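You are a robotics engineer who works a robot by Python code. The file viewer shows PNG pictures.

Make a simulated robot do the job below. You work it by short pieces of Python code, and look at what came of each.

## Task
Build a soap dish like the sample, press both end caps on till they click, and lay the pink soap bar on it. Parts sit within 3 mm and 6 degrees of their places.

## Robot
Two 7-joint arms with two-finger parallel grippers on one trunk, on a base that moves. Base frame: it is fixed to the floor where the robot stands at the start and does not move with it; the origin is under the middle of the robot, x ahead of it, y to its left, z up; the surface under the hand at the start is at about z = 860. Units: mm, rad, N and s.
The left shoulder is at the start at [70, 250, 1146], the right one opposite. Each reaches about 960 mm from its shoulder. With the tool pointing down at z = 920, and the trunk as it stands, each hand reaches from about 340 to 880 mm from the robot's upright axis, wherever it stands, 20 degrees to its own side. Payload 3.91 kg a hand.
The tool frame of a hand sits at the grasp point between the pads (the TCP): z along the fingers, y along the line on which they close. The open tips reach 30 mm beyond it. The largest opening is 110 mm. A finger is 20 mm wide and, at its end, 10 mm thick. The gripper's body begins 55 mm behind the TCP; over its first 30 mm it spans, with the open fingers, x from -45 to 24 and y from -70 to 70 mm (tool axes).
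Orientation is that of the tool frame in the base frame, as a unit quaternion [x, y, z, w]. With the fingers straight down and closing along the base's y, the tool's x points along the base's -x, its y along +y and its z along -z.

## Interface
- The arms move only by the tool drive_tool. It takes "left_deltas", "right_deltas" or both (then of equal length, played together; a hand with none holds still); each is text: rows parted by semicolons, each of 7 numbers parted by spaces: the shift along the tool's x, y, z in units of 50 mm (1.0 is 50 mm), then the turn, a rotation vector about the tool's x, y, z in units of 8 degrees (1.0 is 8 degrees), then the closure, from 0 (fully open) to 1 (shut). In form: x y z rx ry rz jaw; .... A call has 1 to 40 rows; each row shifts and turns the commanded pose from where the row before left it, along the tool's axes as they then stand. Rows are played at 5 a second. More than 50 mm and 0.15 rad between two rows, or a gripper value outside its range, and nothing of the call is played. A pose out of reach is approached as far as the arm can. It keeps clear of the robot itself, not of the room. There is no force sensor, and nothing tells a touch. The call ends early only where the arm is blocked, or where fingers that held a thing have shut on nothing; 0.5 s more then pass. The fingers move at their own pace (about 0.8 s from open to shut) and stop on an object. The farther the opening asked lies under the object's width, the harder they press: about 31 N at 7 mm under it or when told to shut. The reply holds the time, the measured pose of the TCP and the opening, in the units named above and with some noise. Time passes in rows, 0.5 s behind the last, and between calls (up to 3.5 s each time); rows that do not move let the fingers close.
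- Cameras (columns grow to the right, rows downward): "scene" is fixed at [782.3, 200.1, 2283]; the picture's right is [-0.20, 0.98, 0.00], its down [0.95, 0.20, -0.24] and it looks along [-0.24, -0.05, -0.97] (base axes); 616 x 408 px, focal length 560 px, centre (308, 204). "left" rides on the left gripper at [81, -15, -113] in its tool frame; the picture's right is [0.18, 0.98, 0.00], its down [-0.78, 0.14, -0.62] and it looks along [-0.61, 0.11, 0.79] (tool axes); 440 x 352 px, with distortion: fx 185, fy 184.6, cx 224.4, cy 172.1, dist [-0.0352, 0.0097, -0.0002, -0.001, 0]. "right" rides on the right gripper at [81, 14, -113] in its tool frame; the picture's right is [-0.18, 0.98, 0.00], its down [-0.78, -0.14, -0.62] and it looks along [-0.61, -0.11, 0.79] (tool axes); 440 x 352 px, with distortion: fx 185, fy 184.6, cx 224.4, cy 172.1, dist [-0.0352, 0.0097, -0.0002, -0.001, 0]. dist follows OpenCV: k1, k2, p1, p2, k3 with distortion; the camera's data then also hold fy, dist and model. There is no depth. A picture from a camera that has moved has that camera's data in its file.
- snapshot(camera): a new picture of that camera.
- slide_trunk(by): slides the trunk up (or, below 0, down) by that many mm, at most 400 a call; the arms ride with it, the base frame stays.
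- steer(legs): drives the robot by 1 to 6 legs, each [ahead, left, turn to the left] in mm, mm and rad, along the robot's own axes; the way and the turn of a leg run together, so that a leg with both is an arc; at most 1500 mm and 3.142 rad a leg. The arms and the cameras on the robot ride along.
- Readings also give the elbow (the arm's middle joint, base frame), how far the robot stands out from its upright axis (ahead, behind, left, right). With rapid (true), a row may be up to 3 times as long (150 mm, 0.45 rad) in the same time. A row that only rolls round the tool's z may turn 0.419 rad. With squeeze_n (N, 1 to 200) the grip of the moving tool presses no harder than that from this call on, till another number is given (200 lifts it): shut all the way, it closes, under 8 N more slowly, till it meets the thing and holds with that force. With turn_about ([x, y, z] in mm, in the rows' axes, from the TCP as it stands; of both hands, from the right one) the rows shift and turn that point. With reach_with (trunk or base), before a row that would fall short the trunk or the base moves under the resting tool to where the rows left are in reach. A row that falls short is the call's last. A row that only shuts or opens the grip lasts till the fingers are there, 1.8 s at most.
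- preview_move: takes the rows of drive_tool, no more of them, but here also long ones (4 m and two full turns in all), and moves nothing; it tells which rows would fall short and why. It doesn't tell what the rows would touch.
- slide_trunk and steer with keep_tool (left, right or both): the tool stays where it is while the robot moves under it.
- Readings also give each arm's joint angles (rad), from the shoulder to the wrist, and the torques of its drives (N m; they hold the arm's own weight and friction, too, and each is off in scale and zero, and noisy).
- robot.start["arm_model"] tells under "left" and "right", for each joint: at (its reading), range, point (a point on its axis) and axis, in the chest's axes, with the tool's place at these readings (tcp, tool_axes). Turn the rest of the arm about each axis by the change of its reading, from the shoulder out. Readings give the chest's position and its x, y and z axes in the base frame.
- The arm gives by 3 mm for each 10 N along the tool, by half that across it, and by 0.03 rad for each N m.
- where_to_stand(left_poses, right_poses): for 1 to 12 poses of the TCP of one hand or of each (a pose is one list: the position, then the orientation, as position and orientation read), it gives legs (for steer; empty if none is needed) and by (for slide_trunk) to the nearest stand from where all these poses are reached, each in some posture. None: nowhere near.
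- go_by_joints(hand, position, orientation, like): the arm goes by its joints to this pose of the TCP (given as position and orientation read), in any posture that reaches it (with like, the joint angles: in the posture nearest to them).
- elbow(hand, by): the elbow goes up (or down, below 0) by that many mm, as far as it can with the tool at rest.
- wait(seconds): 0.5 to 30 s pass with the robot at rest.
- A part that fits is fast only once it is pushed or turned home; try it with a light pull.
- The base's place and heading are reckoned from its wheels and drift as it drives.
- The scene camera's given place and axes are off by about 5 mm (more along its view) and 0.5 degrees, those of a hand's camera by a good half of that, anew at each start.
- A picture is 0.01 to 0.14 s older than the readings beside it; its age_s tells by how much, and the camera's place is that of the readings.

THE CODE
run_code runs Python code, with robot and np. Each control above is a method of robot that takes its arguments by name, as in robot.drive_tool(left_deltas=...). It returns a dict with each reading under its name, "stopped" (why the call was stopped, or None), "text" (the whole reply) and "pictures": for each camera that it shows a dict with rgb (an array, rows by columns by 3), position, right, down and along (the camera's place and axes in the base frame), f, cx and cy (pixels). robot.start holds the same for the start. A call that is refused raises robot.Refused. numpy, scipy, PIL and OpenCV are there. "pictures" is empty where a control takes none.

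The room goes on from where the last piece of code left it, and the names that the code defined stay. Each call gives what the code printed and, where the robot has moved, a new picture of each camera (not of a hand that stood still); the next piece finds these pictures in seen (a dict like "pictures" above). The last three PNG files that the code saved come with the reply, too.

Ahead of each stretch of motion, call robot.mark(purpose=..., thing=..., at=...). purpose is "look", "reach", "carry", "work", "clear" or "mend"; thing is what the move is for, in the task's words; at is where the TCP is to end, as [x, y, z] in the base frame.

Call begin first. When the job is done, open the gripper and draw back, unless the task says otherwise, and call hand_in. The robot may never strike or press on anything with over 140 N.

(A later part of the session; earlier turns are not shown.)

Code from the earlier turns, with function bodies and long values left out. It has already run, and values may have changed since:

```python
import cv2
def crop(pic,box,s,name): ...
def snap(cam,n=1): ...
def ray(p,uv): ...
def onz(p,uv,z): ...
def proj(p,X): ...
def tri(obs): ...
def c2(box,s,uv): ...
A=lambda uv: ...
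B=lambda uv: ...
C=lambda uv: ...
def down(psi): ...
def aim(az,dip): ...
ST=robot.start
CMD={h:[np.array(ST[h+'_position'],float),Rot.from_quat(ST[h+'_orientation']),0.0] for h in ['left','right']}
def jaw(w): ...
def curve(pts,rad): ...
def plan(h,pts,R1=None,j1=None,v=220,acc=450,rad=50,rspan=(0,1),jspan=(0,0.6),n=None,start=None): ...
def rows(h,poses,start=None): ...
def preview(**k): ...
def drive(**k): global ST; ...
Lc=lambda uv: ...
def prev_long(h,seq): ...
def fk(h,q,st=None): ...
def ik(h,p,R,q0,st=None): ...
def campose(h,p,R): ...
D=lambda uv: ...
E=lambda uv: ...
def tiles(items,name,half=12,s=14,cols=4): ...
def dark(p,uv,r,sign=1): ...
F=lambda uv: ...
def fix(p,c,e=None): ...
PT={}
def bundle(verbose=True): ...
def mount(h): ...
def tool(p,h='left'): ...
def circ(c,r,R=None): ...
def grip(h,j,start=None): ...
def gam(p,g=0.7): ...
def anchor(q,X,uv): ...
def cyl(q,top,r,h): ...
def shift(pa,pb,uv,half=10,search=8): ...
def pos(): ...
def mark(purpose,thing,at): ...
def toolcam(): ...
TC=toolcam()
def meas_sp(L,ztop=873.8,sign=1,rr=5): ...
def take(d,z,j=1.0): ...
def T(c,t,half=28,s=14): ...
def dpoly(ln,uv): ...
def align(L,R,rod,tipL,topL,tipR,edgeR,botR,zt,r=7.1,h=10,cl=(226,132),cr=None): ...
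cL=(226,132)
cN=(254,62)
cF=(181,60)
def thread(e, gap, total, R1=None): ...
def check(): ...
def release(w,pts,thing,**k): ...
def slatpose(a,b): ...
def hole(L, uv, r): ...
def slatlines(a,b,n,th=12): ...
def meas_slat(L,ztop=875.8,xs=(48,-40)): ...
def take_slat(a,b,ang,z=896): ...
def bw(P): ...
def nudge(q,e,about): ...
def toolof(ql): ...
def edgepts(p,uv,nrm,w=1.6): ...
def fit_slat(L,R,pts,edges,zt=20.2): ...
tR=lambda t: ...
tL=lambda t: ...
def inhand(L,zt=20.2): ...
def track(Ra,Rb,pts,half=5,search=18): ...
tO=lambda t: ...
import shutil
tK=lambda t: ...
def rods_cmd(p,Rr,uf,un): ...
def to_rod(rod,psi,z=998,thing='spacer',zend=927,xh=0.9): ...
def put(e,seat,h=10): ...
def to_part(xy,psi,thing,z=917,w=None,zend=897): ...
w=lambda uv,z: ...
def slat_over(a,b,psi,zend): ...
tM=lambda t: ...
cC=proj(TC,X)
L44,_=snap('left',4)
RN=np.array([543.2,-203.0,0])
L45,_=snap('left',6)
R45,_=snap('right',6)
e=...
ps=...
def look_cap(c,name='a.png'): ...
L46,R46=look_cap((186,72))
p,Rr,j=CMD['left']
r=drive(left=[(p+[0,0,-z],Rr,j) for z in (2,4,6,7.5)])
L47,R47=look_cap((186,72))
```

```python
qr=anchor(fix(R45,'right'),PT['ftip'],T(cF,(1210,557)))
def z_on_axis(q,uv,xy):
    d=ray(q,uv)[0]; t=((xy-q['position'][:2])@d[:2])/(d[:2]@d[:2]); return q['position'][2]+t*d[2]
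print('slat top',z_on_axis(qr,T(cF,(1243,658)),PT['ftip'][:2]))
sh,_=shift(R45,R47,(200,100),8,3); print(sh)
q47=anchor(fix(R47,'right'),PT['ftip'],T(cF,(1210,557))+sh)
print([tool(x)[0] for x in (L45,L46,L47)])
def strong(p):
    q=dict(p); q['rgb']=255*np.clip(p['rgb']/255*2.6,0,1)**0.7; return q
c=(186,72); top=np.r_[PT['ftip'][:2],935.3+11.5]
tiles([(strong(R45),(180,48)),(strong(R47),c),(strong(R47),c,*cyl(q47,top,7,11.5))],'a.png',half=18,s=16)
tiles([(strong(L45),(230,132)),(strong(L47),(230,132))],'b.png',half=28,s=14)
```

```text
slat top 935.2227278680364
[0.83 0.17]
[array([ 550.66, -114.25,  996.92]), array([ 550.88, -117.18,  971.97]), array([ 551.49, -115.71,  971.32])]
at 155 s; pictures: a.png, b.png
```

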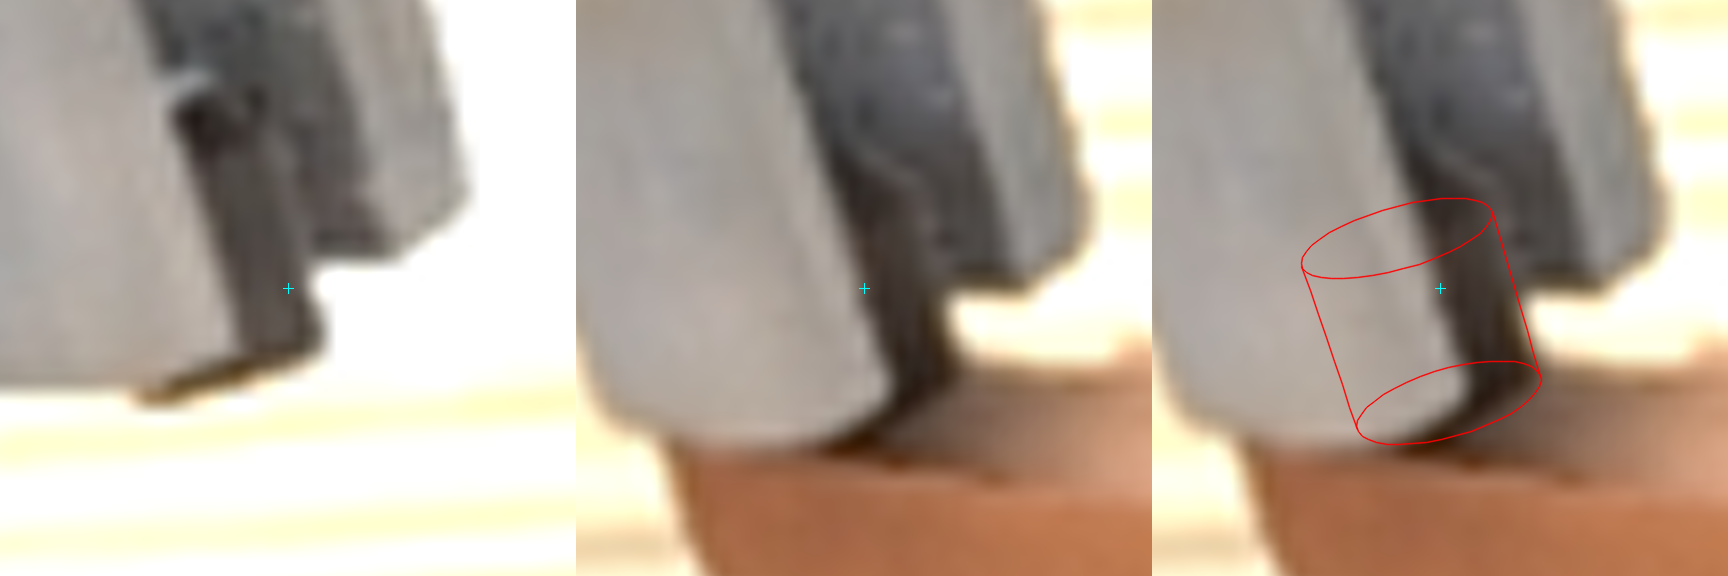

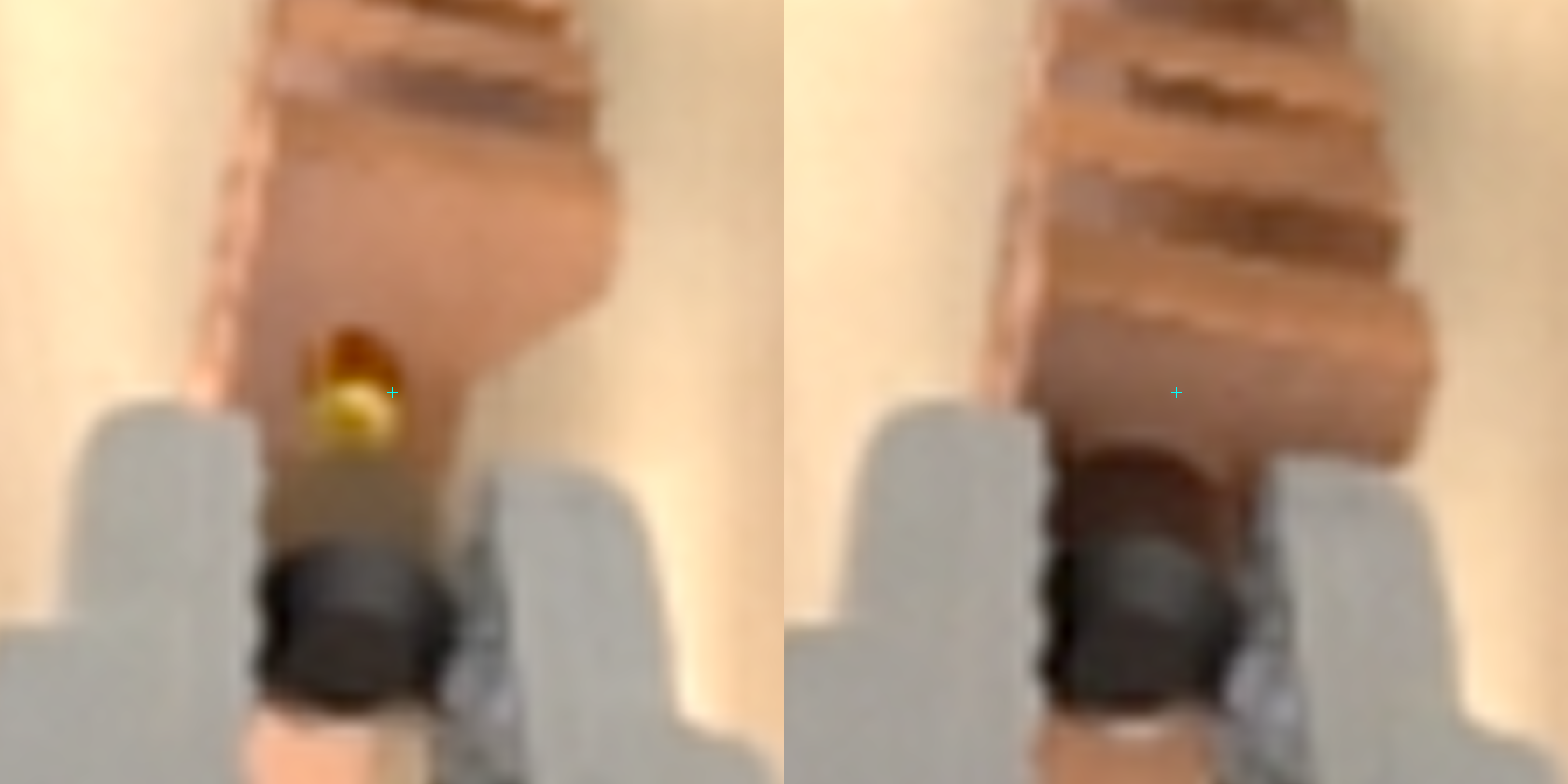

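```python
xy=PT['ftip'][:2]+down(-96).apply([-10.9,7.5,0])[:2]
print('far finger z',z_on_axis(qr,(186.6,46.2),xy+[-.45,1.1]),z_on_axis(q47,(195.75,72.2),xy))
# travel of the left camera from fixed points on the sample
def lk(Pa,Pb,box):
    g=lambda p:cv2.cvtColor(np.clip(gam(p)['rgb'],0,255).astype(np.uint8),cv2.COLOR_RGB2GRAY)
    ga,gb=g(Pa),g(Pb); m=np.zeros_like(ga); m[box[1]:box[3],box[0]:box[2]]=255
    p0=cv2.goodFeaturesToTrack(ga,80,0.03,4,mask=m)
    p1,st,er=cv2.calcOpticalFlowPyrLK(ga,gb,p0,None,winSize=(9,9),maxLevel=3)
    return p0[:,0],p1[:,0]
# slat end and horn corners seen from the left camera, in the tool frame
tq=lambda t:T((230,132),t)
for zt in (33,34,35,36,37,38):
    print(zt,onz(TC,tq((1046,296)),zt),onz(TC,tq((1437,357)),zt))
for zt in (60,61,62,63):
    print(zt,onz(TC,tq((272,142)),zt),onz(TC,tq((622,199)),zt),onz(TC,tq((352,370)),zt))
its=[]
for zt in (34,36):
    ln=[]
    for k in range(4):
        P,P2=slatlines([0.9,0,zt+22*k],[0.9-88.2,0,zt+22*k],[0,0,1]); ln+=[proj(TC,P[:20] if k==0 else P[6:12]),proj(TC,P2[6:12])]
    its.append((gam(L47),(230,125),*ln,proj(TC,circ(np.array([0.9,0,zt]),7))))
tiles(its,'a.png',half=32,s=13)
```

```text
far finger z 967.001450944644 940.7929176584613
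33 [17.36 -8.41 33.  ] [17.78 16.08 33.  ]
34 [16.92 -8.36 34.  ] [17.35 16.3  34.  ]
35 [16.48 -8.3  35.  ] [16.91 16.52 35.  ]
36 [16.04 -8.24 36.  ] [16.48 16.74 36.  ]
37 [15.61 -8.19 37.  ] [16.04 16.96 37.  ]
38 [15.17 -8.13 38.  ] [15.61 17.18 38.  ]
60 [16.9 -8.1 60. ] [17.31 16.82 60.  ] [ 1.02  0.58 60.  ]
61 [16.53 -8.05 61.  ] [16.94 17.01 61.  ] [ 0.56  0.68 61.  ]
62 [16.15 -8.   62.  ] [16.57 17.2  62.  ] [ 0.1   0.78 62.  ]
63 [15.78 -7.95 63.  ] [16.19 17.4  63.  ] [-0.37  0.88 63.  ]
at 155 s; pictures: a.png
```

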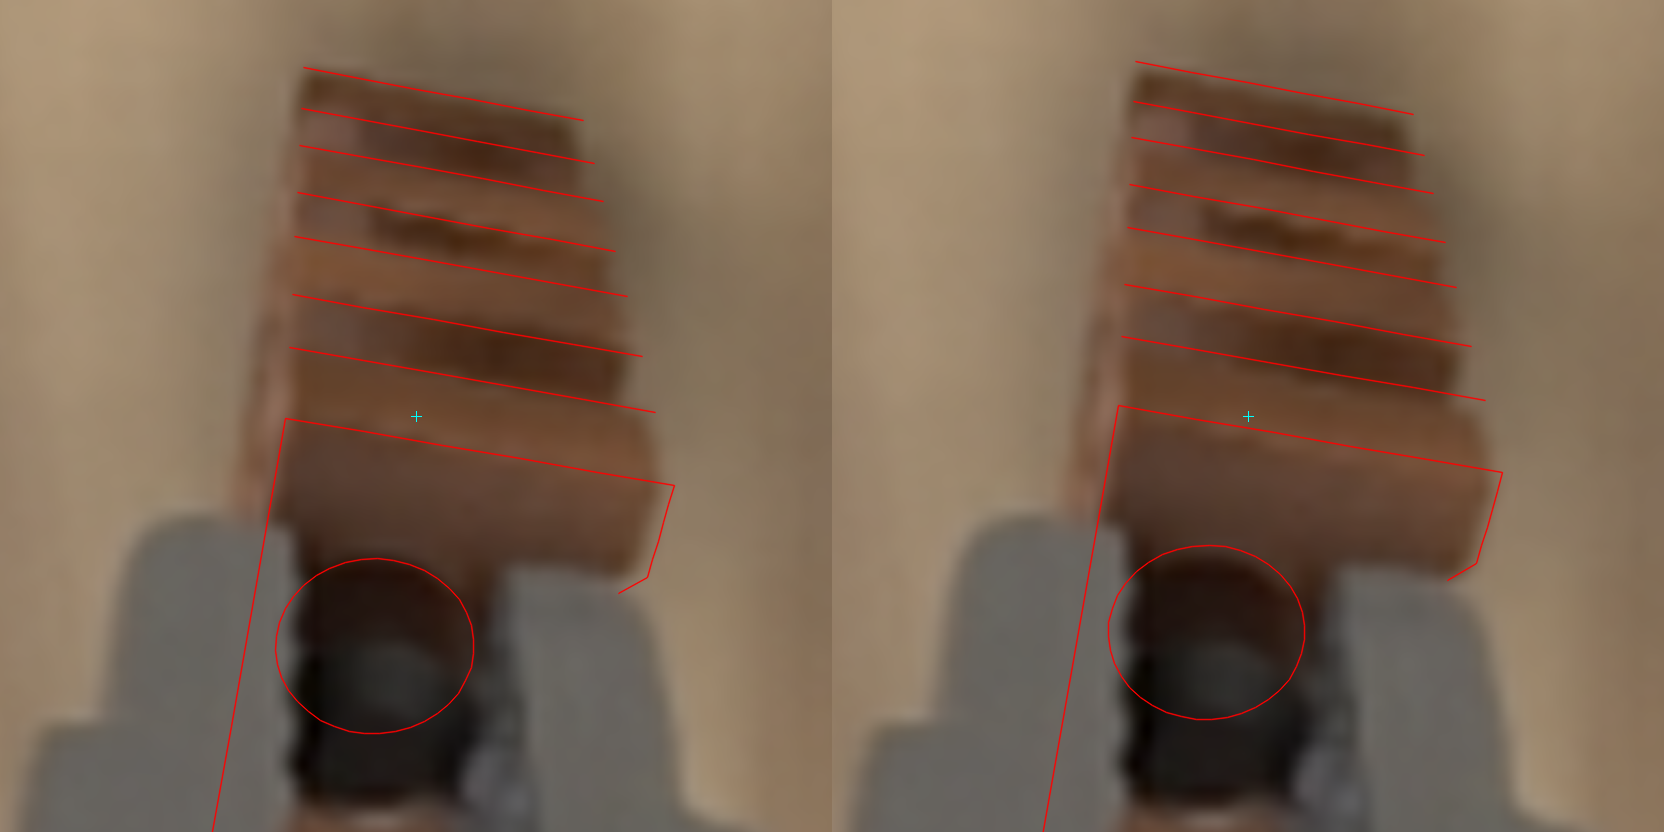

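```python
p,Rr,j=CMD['left']
r=drive(left=[(p+[0,0,-z],Rr,j) for z in (2,4,6,7)]); print(r['left_joint torques'])
L48,R48=look_cap((186,72))
print(tool(L48)[0])
print('finger',shift(R47,R48,(197,68),4),'slat',shift(R47,R48,(180,91),4),'cap in hand',shift(L47,L48,(227,152),4,3),'sample',shift(R47,R48,(275,90),6))
```

```text
left rows 4 t 156.1 pos [551.9, -116.5, 967.9] err [-1.46  0.5  12.4 ] rot err [-0.09 -0.08  0.16] w 12.9
[13.33, -0.2, 1.31, -0.74, -0.29, 0.37, 0.13]
[ 550.89 -115.43  967.66]
finger (array([0.67, 4.17]), 0.9507113695144653) slat (array([0.  , 0.33]), 0.9897969961166382) cap in hand (array([1.17, 2.17]), 0.947679877281189) sample (array([-0.17,  0.17]), 0.9981001019477844)
at 156 s; pictures: scene, left, a.png
```

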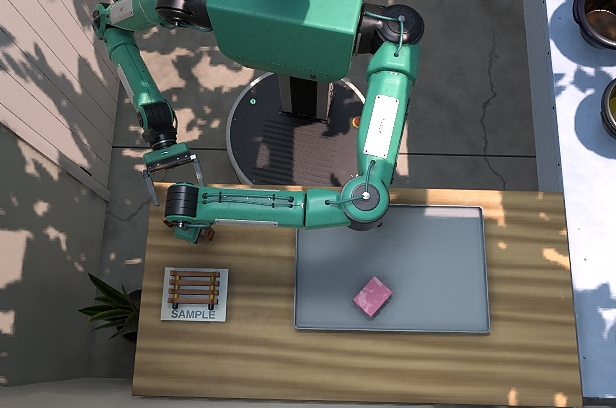

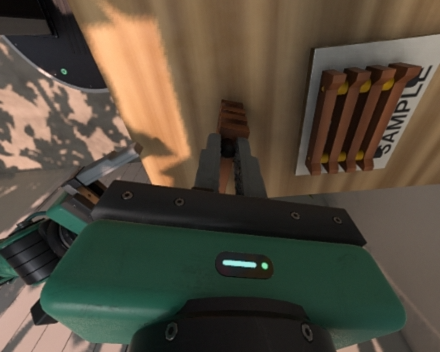

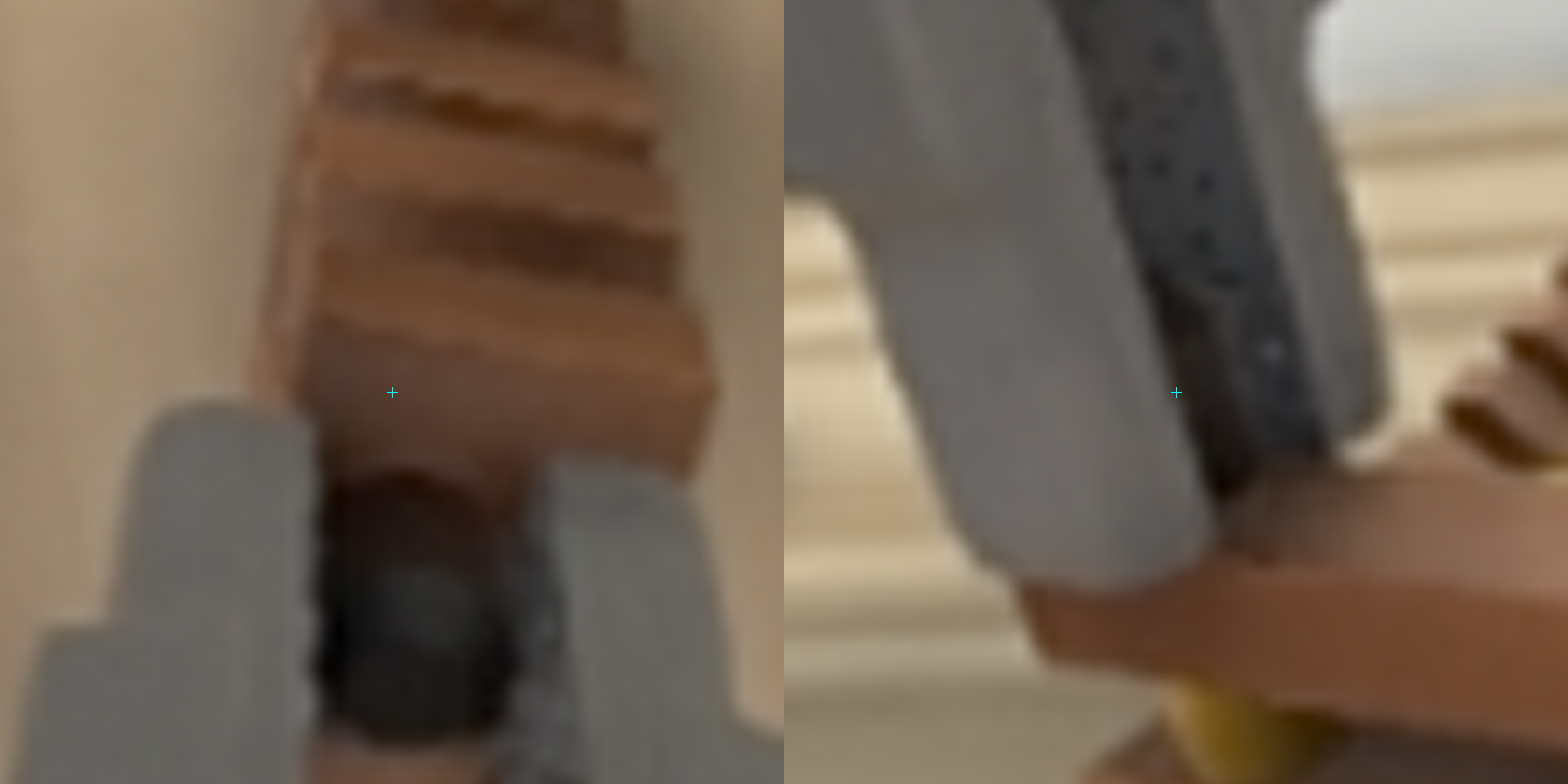

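```python
p,Rr,j=CMD['left']
r=drive(left=[(p+[0,0,z],Rr,j) for z in (4,9,13,15.5,17)]); print(r['left_joint torques'])
L49,R49=look_cap((186,72))
print(tool(L49)[0])
print('finger',shift(R48,R49,(197,68),4),'slat',shift(R48,R49,(180,91),4),'base',shift(R48,R49,(193,131),5),'near',shift(R48,R49,(266,152),5),'cap in hand',shift(L48,L49,(227,152),4,3),'sample',shift(R48,R49,(283,80),6))
tiles([(gam(R49),(222,95))],'b.png',half=70,s=8)
```

```text
left rows 5 t 157.6 pos [550.9, -116.2, 973.5] err [-2.46  0.8   1.  ] rot err [0.18 0.32 0.25] w 12.8
[25.99, -0.36, 8.15, -0.29, -0.02, -0.04, 0.17]
[ 550.3  -115.94  972.5 ]
finger (array([-1.83, -4.83]), 0.9768869876861572) slat (array([-2.17, -3.67]), 0.9590256214141846) base (array([-2.17, -2.5 ]), 0.9640404582023621) near (array([-0.83, -2.  ]), 0.8743915557861328) cap in hand (array([-0.33,  0.  ]), 0.9570286870002747) sample (array([ 0.17, -3.  ]), 0.9406059384346008)
at 158 s; pictures: scene, left, a.png, b.png
```

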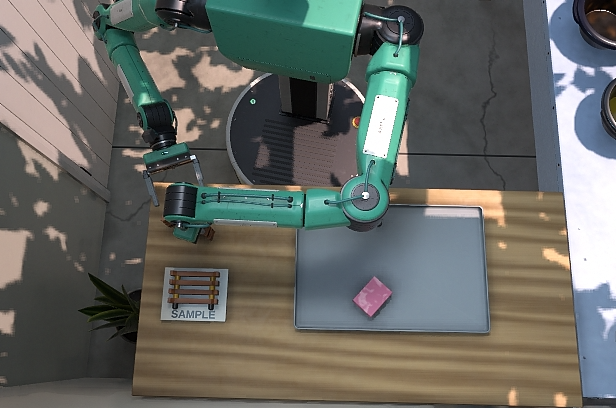

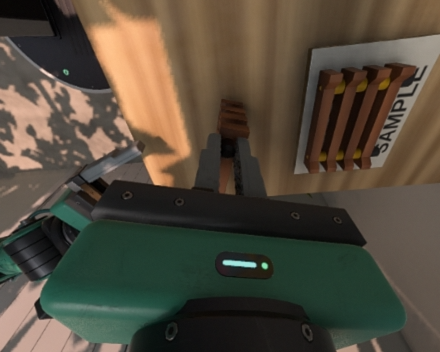

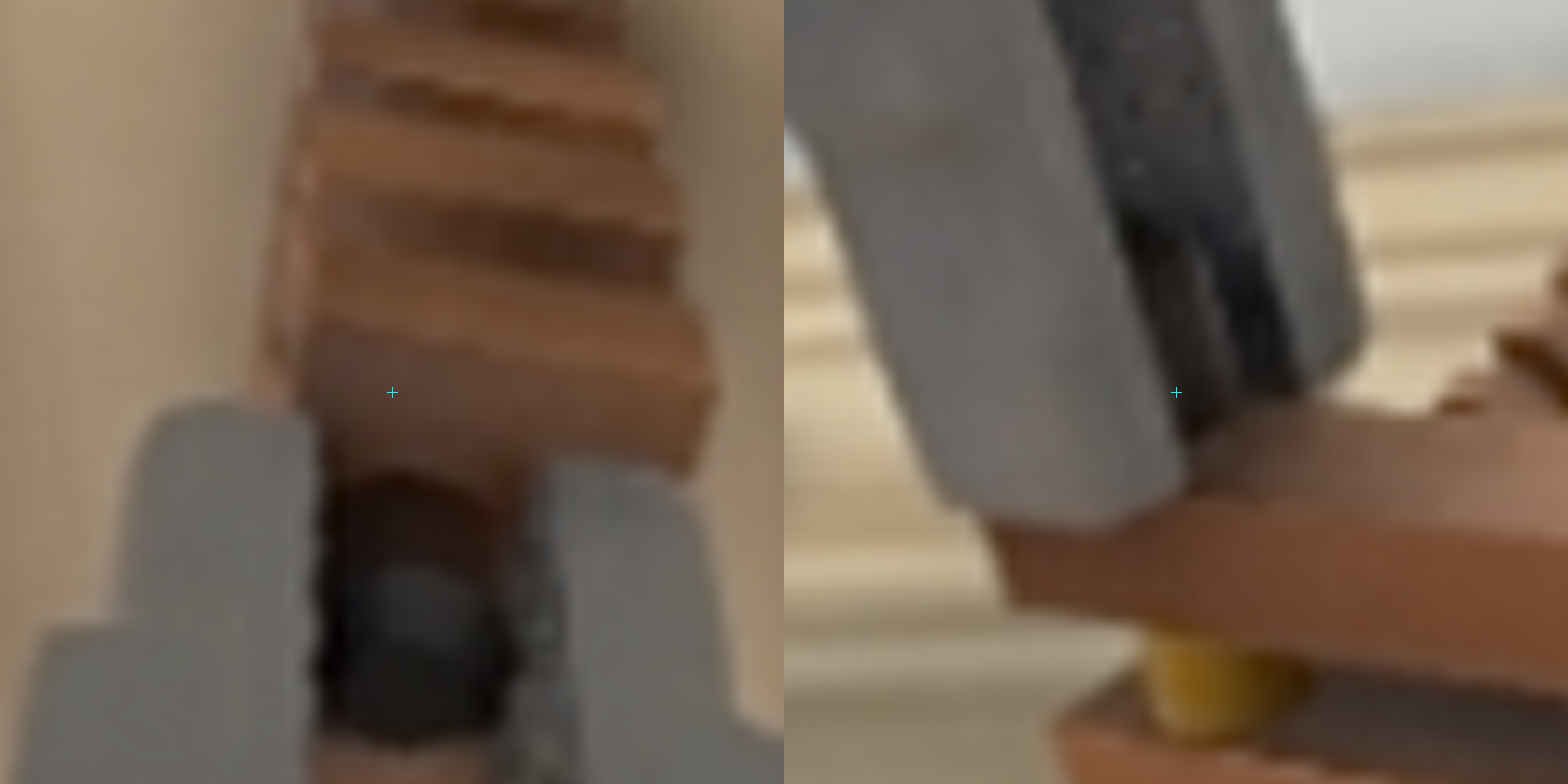

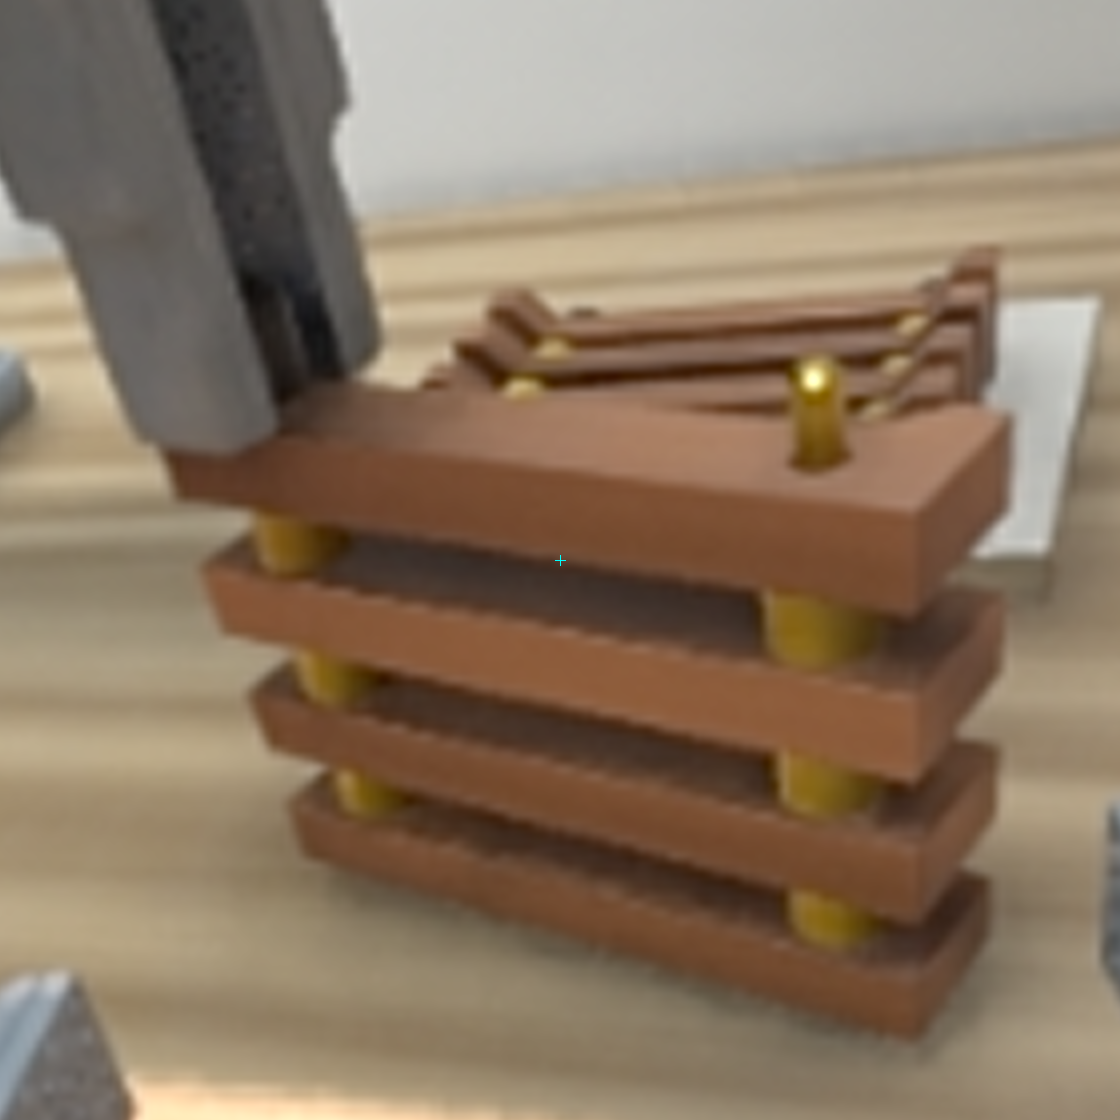

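```python
p,Rr,j=CMD['left']
r=drive(left=[(p+[0,0,-z],Rr,j) for z in (2.5,4.8)])
r=release(30,[np.r_[pos()[:2],982],np.r_[pos()[:2]+[2,20],998]],'end cap',rad=12)
L50,_=snap('left',4); R50,_=snap('right',8)
tiles([(gam(L50),(226,150)),(gam(R50),(186,72))],'b.png',half=28,s=14)
r=to_part(PT['cap1']+[1.4,-1.2,0],-50,'end cap',z=920)
L51,_=snap('left',6); R51,_=snap('right',8)
tiles([(gam(L51),cC),(gam(R51),(186,72))],'a.png',half=28,s=14)
```

```text
left rows 2 t 158.4 pos [551.9, -116.3, 968.1] err [-1.46  0.7   0.4 ] rot err [0.09 0.24 0.25] w 12.8
left rows 4 t 159.9 pos [553.6, -96.3, 998.5] err [-1.76  0.7   0.5 ] rot err [ 0.24 -0.09  0.25] w 30.2
left rows 13 t 163.6 pos [438.1, 308.2, 920.5] err [-1.9   0.72  0.5 ] rot err [ 0.21 -0.1  -0.05] w 30.2
at 164 s; pictures: scene, left, b.png, a.png
```

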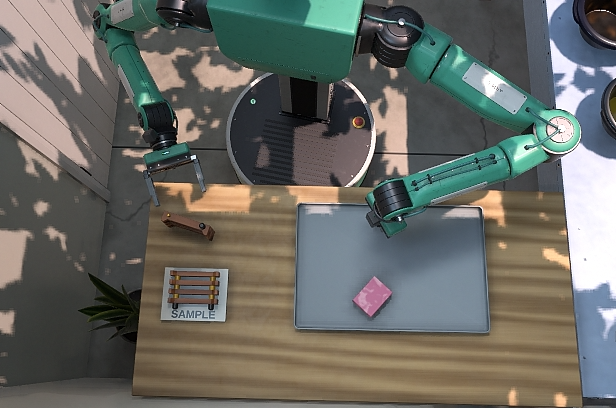

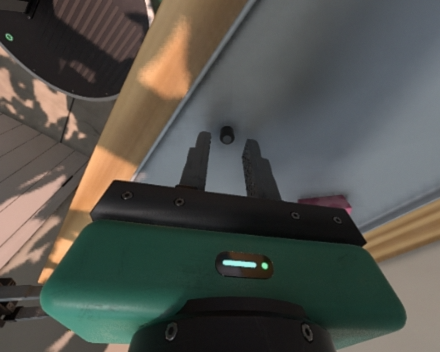

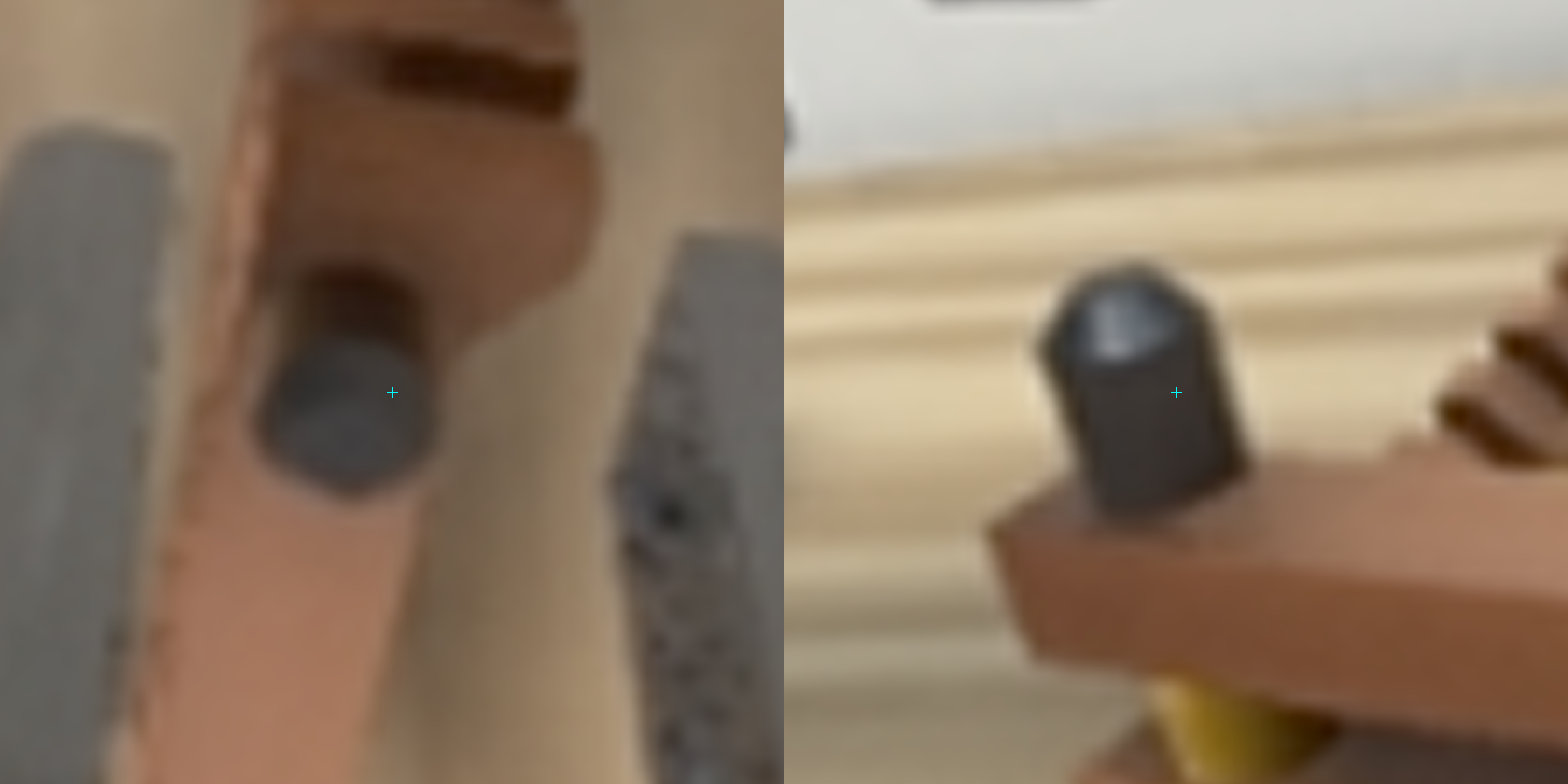

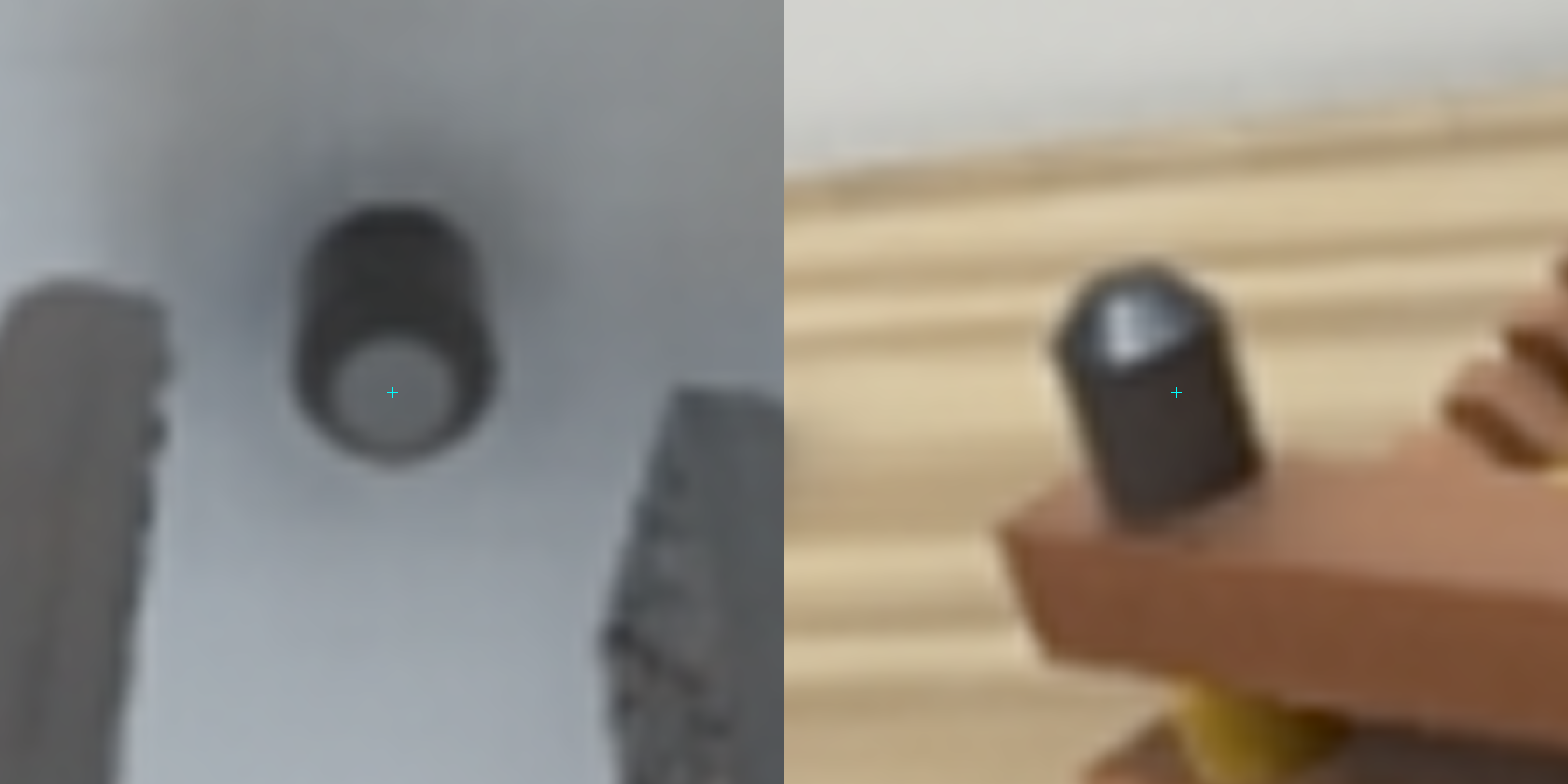

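```python
X=onz(TC,T(cC,(394,391)),920.8-878.6); print(X); d=CMD['left'][1].apply([X[0],X[1],0])
r=take(d,897.5)
assert 9<r['left_gripper_width']<16
L52a,_=snap('left',1); print(tool(L52a)[0],tool(L44)[0])
r=to_rod(RN,-25,thing='end cap',zend=970)
L52,_=snap('left',6); R52,_=snap('right',6)
tiles([(gam(L52),cL),(gam(R52),cN)],'a.png',half=28,s=14)
print(r['left_joint torques'])
```

```text
[ 0.72 -0.01 42.2 ]
left rows 5 t 165.1 pos [437.4, 308.3, 897.9] err [-2.7   0.97  0.4 ] rot err [ 0.15  0.06 -0.05] w 12.9
[438.36 307.88 898.64] [550.92 391.25 898.58]
every row is in reach
left rows 16 t 169.4 pos [543.7, -202.1, 996.4] err [-0.32  1.28 -1.6 ] rot err [ 0.27  0.17 -0.18] w 12.9
[23.97, 1.17, 7.53, -0.97, 0.07, 0.01, 0.15]
at 169 s; pictures: scene, left, a.png
```

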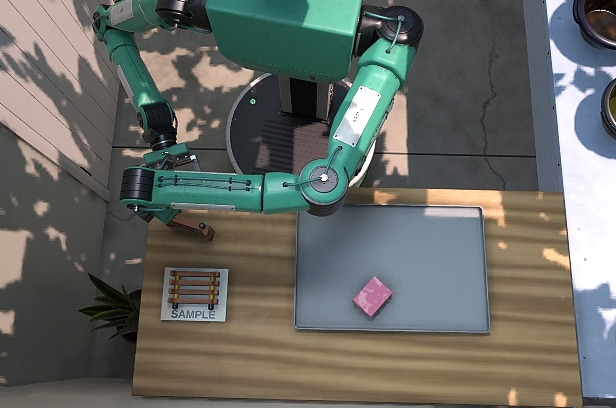

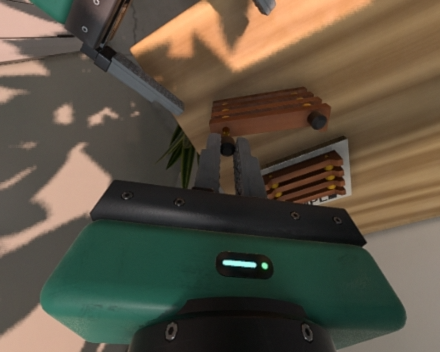

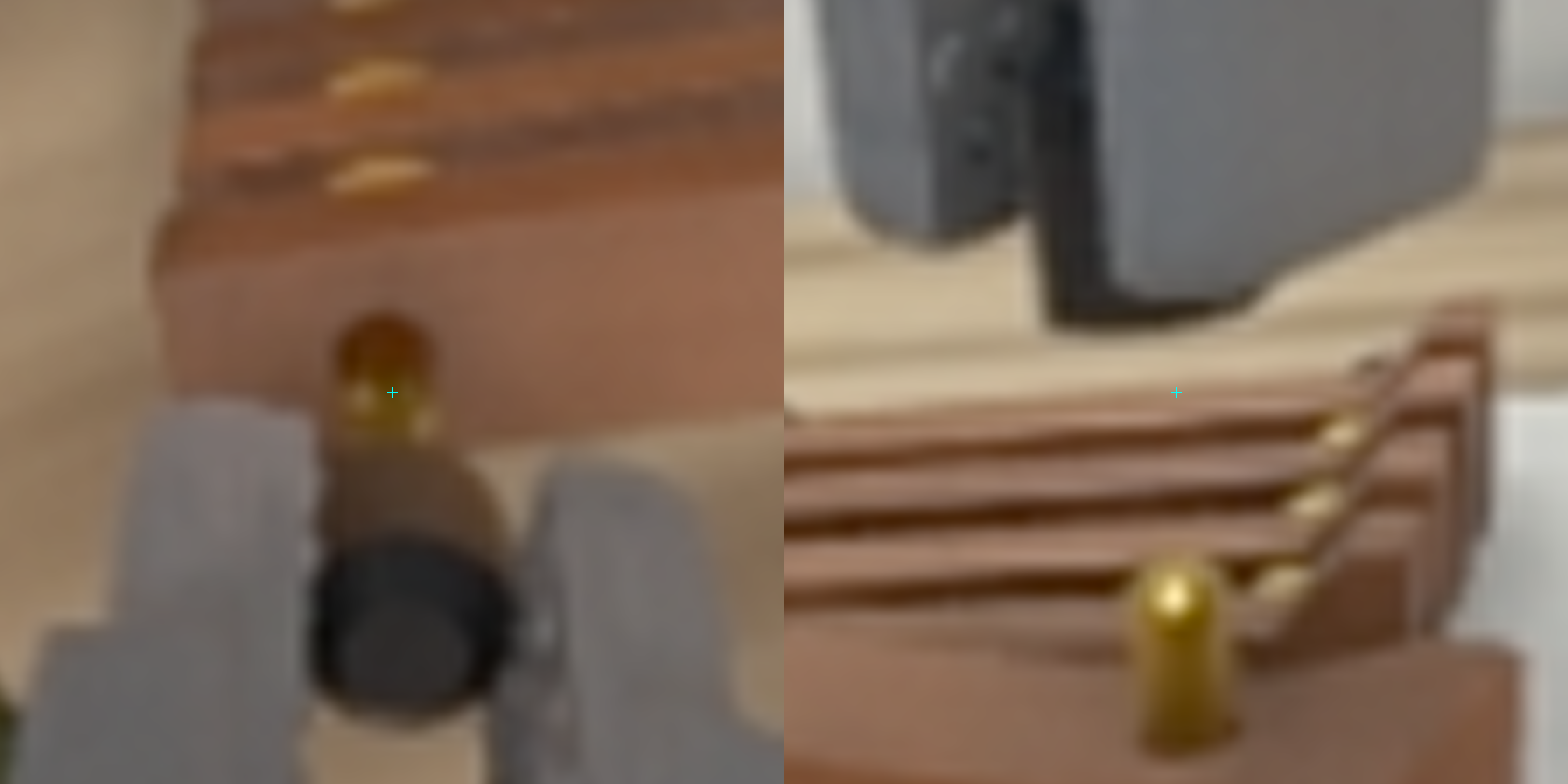

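```python
e=align(L52,R52,'ntip',T(cL,(391,408)),T(cL,(408,627)),T(cN,(1181,603)),T(cN,(1038,270)),T(cN,(1120,335)),973.5,r=6.7,h=11.5)
shutil.copy('a.png','b.png')
assert np.linalg.norm(e[:2])<2.5
bot=943.4+e[2]-11.5; tot=bot-937.3; print(bot,tot)
p,Rr,j=CMD['left']
ps=[(p+[-e[0]*w_,-e[1]*w_,-z*tot/26],Rr,j) for w_,z in [(.35,2.5),(.8,7.5),(1,12),(1,15.5),(1,18.5),(1,21.5),(1,24.3),(1,26)]]
r=drive(left=ps); print(r['left_joint torques'])
L53,R53=look_cap((256,76)); print(tool(L52)[0],tool(L53)[0])
```

```text
left only [ 0.49  0.78 30.18]
both [ 0.64  0.77 29.6 ] res [ 0.05 -0.33  0.14  0.4  -0.58] top z 972.920247940871
961.5026284617633 24.20262846176331
left rows 8 t 171.3 pos [542.4, -204.0, 974.0] err [-0.98  0.15  0.2 ] rot err [ 0.27  0.17 -0.18] w 12.9
[25.52, 0.51, 6.96, -0.58, 0.03, 0.02, 0.16]
[ 543.87 -203.61  997.09] [ 541.83 -203.63  973.42]
at 171 s; pictures: scene, left, b.png, a.png
```

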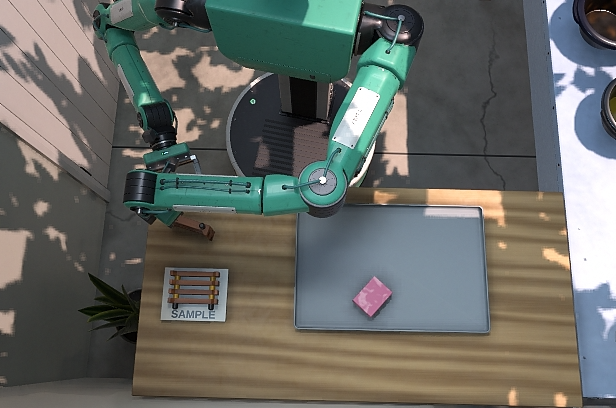

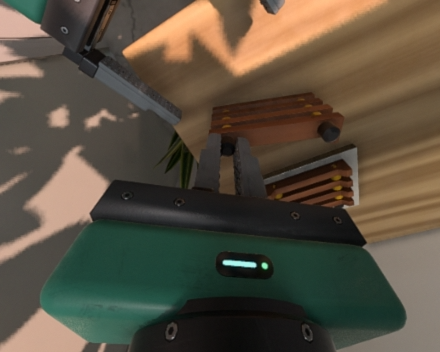

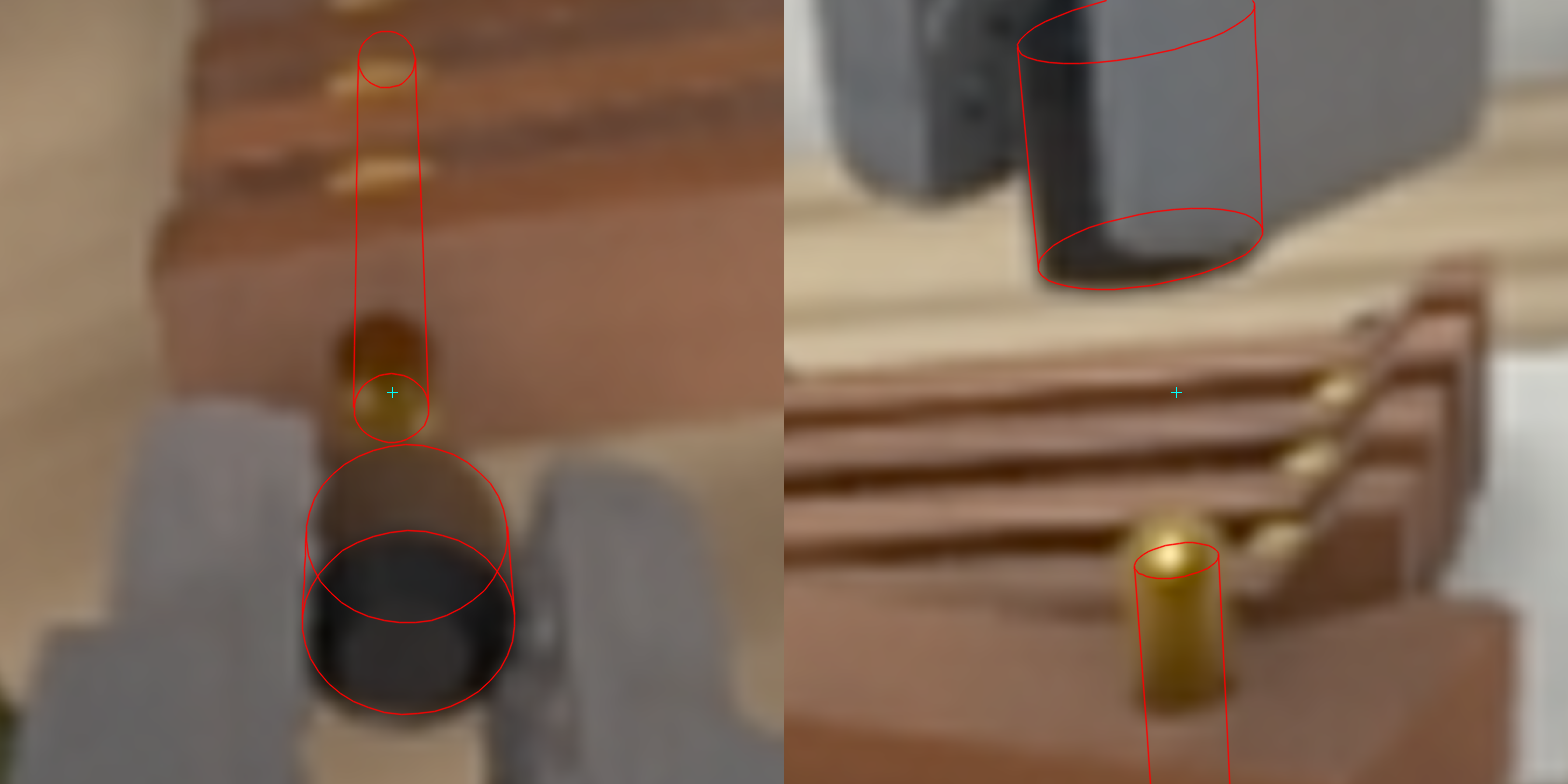

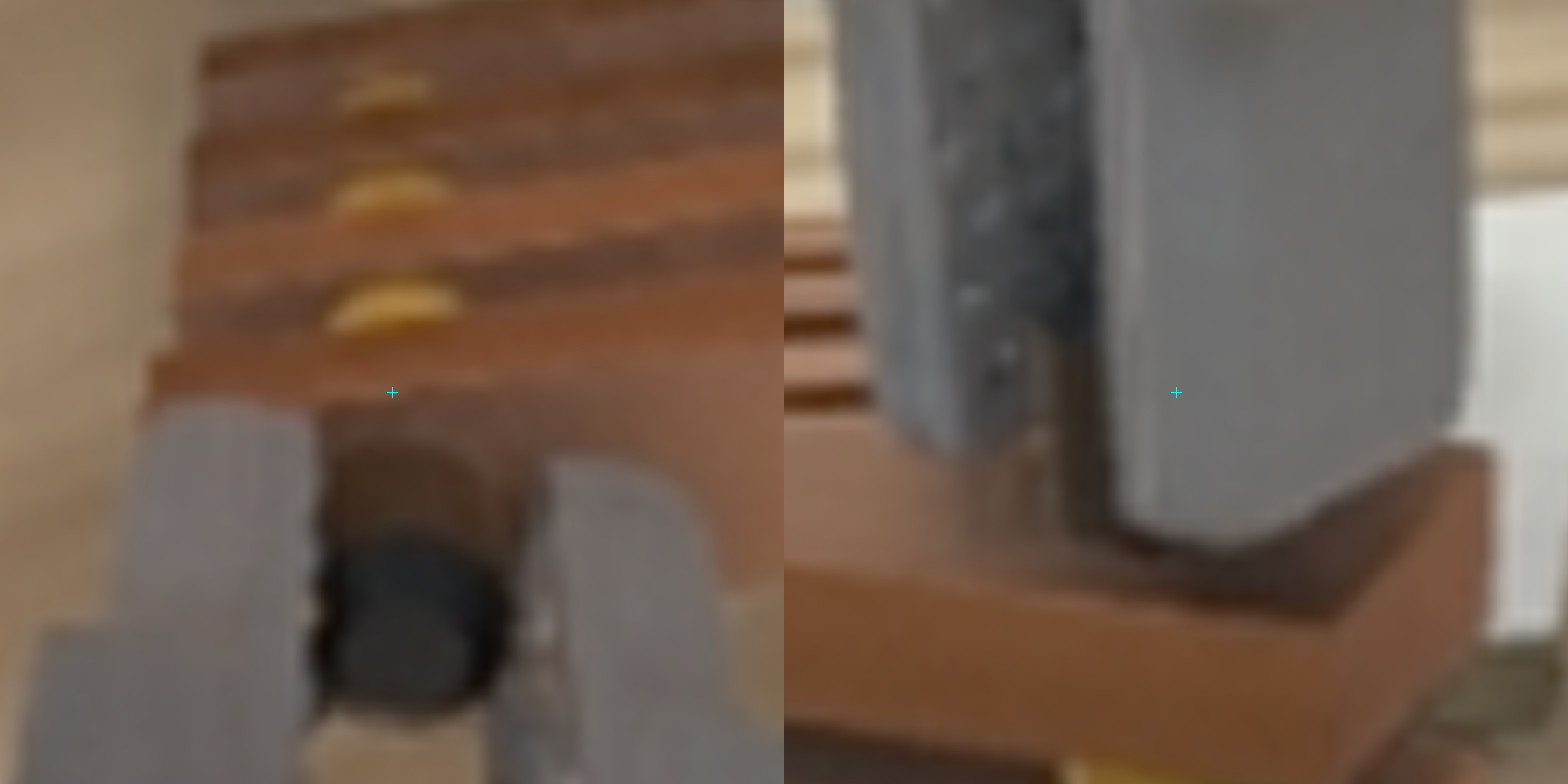

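```python
mark('work','end cap',np.r_[pos()[:2],971])
RS=[R53];LS=[L53]
for st_ in (3,4,5):
    p,Rr,j=CMD['left']
    r=drive(left=[(p+[0,0,-z],Rr,j) for z in (st_/2,st_)]); print(r['left_joint torques'])
    L_,_=snap('left',4); R_,_=snap('right',6); RS.append(R_); LS.append(L_)
    print(tool(L_)[0],'finger',shift(R53,R_,(238,77),4,6),shift(R53,R_,(258,84),4,6),'slat',shift(R53,R_,(267,99),5,4),'cap in hand',shift(L53,L_,(227,152),4,3))
tiles([(gam(R_),(256,76)) for R_ in RS],'a.png',half=28,s=10,cols=2)
```

```text
left rows 2 t 171.9 pos [542.0, -203.9, 973.7] err [-1.38  0.25  2.9 ] rot err [ 0.14  0.09 -0.18] w 12.9
[21.5, 0.81, 5.55, -0.41, 0.15, -0.59, 0.22]
[ 541.95 -204.34  972.54] finger (array([0.  , 0.17]), 0.981647789478302) (array([0.17, 1.  ]), 0.9929515719413757) slat (array([0.17, 0.5 ]), 0.9718127250671387) cap in hand (array([0., 0.]), 0.9954003691673279)
left rows 2 t 172.5 pos [541.3, -202.7, 971.5] err [-2.08  1.45  4.7 ] rot err [ 0.14  0.09 -0.18] w 12.9
[18.65, -0.3, 4.47, 0.25, 0.06, 0.43, 0.13]
[ 541.93 -202.74  973.18] finger (array([0.17, 0.5 ]), 0.9269658923149109) (array([0.5 , 2.17]), 0.9770912528038025) slat (array([0.5 , 0.67]), 0.9678285121917725) cap in hand (array([0., 0.]), 0.9944111108779907)
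left rows 2 t 173.4 pos [541.9, -204.1, 970.4] err [-1.48  0.05  8.6 ] rot err [ 0.09 -0.14 -0.18] w 13.2
[15.33, -1.69, 2.31, -0.56, 0.18, 0.34, 0.01]
[ 541.99 -202.47  970.42] finger (array([0.33, 0.17]), 0.8935661911964417) (array([0.83, 4.17]), 0.9406431913375854) slat (array([0.67, 0.33]), 0.9578371644020081) cap in hand (array([0.  , 1.17]), 0.9880837202072144)
at 173 s; pictures: scene, left, a.png
```

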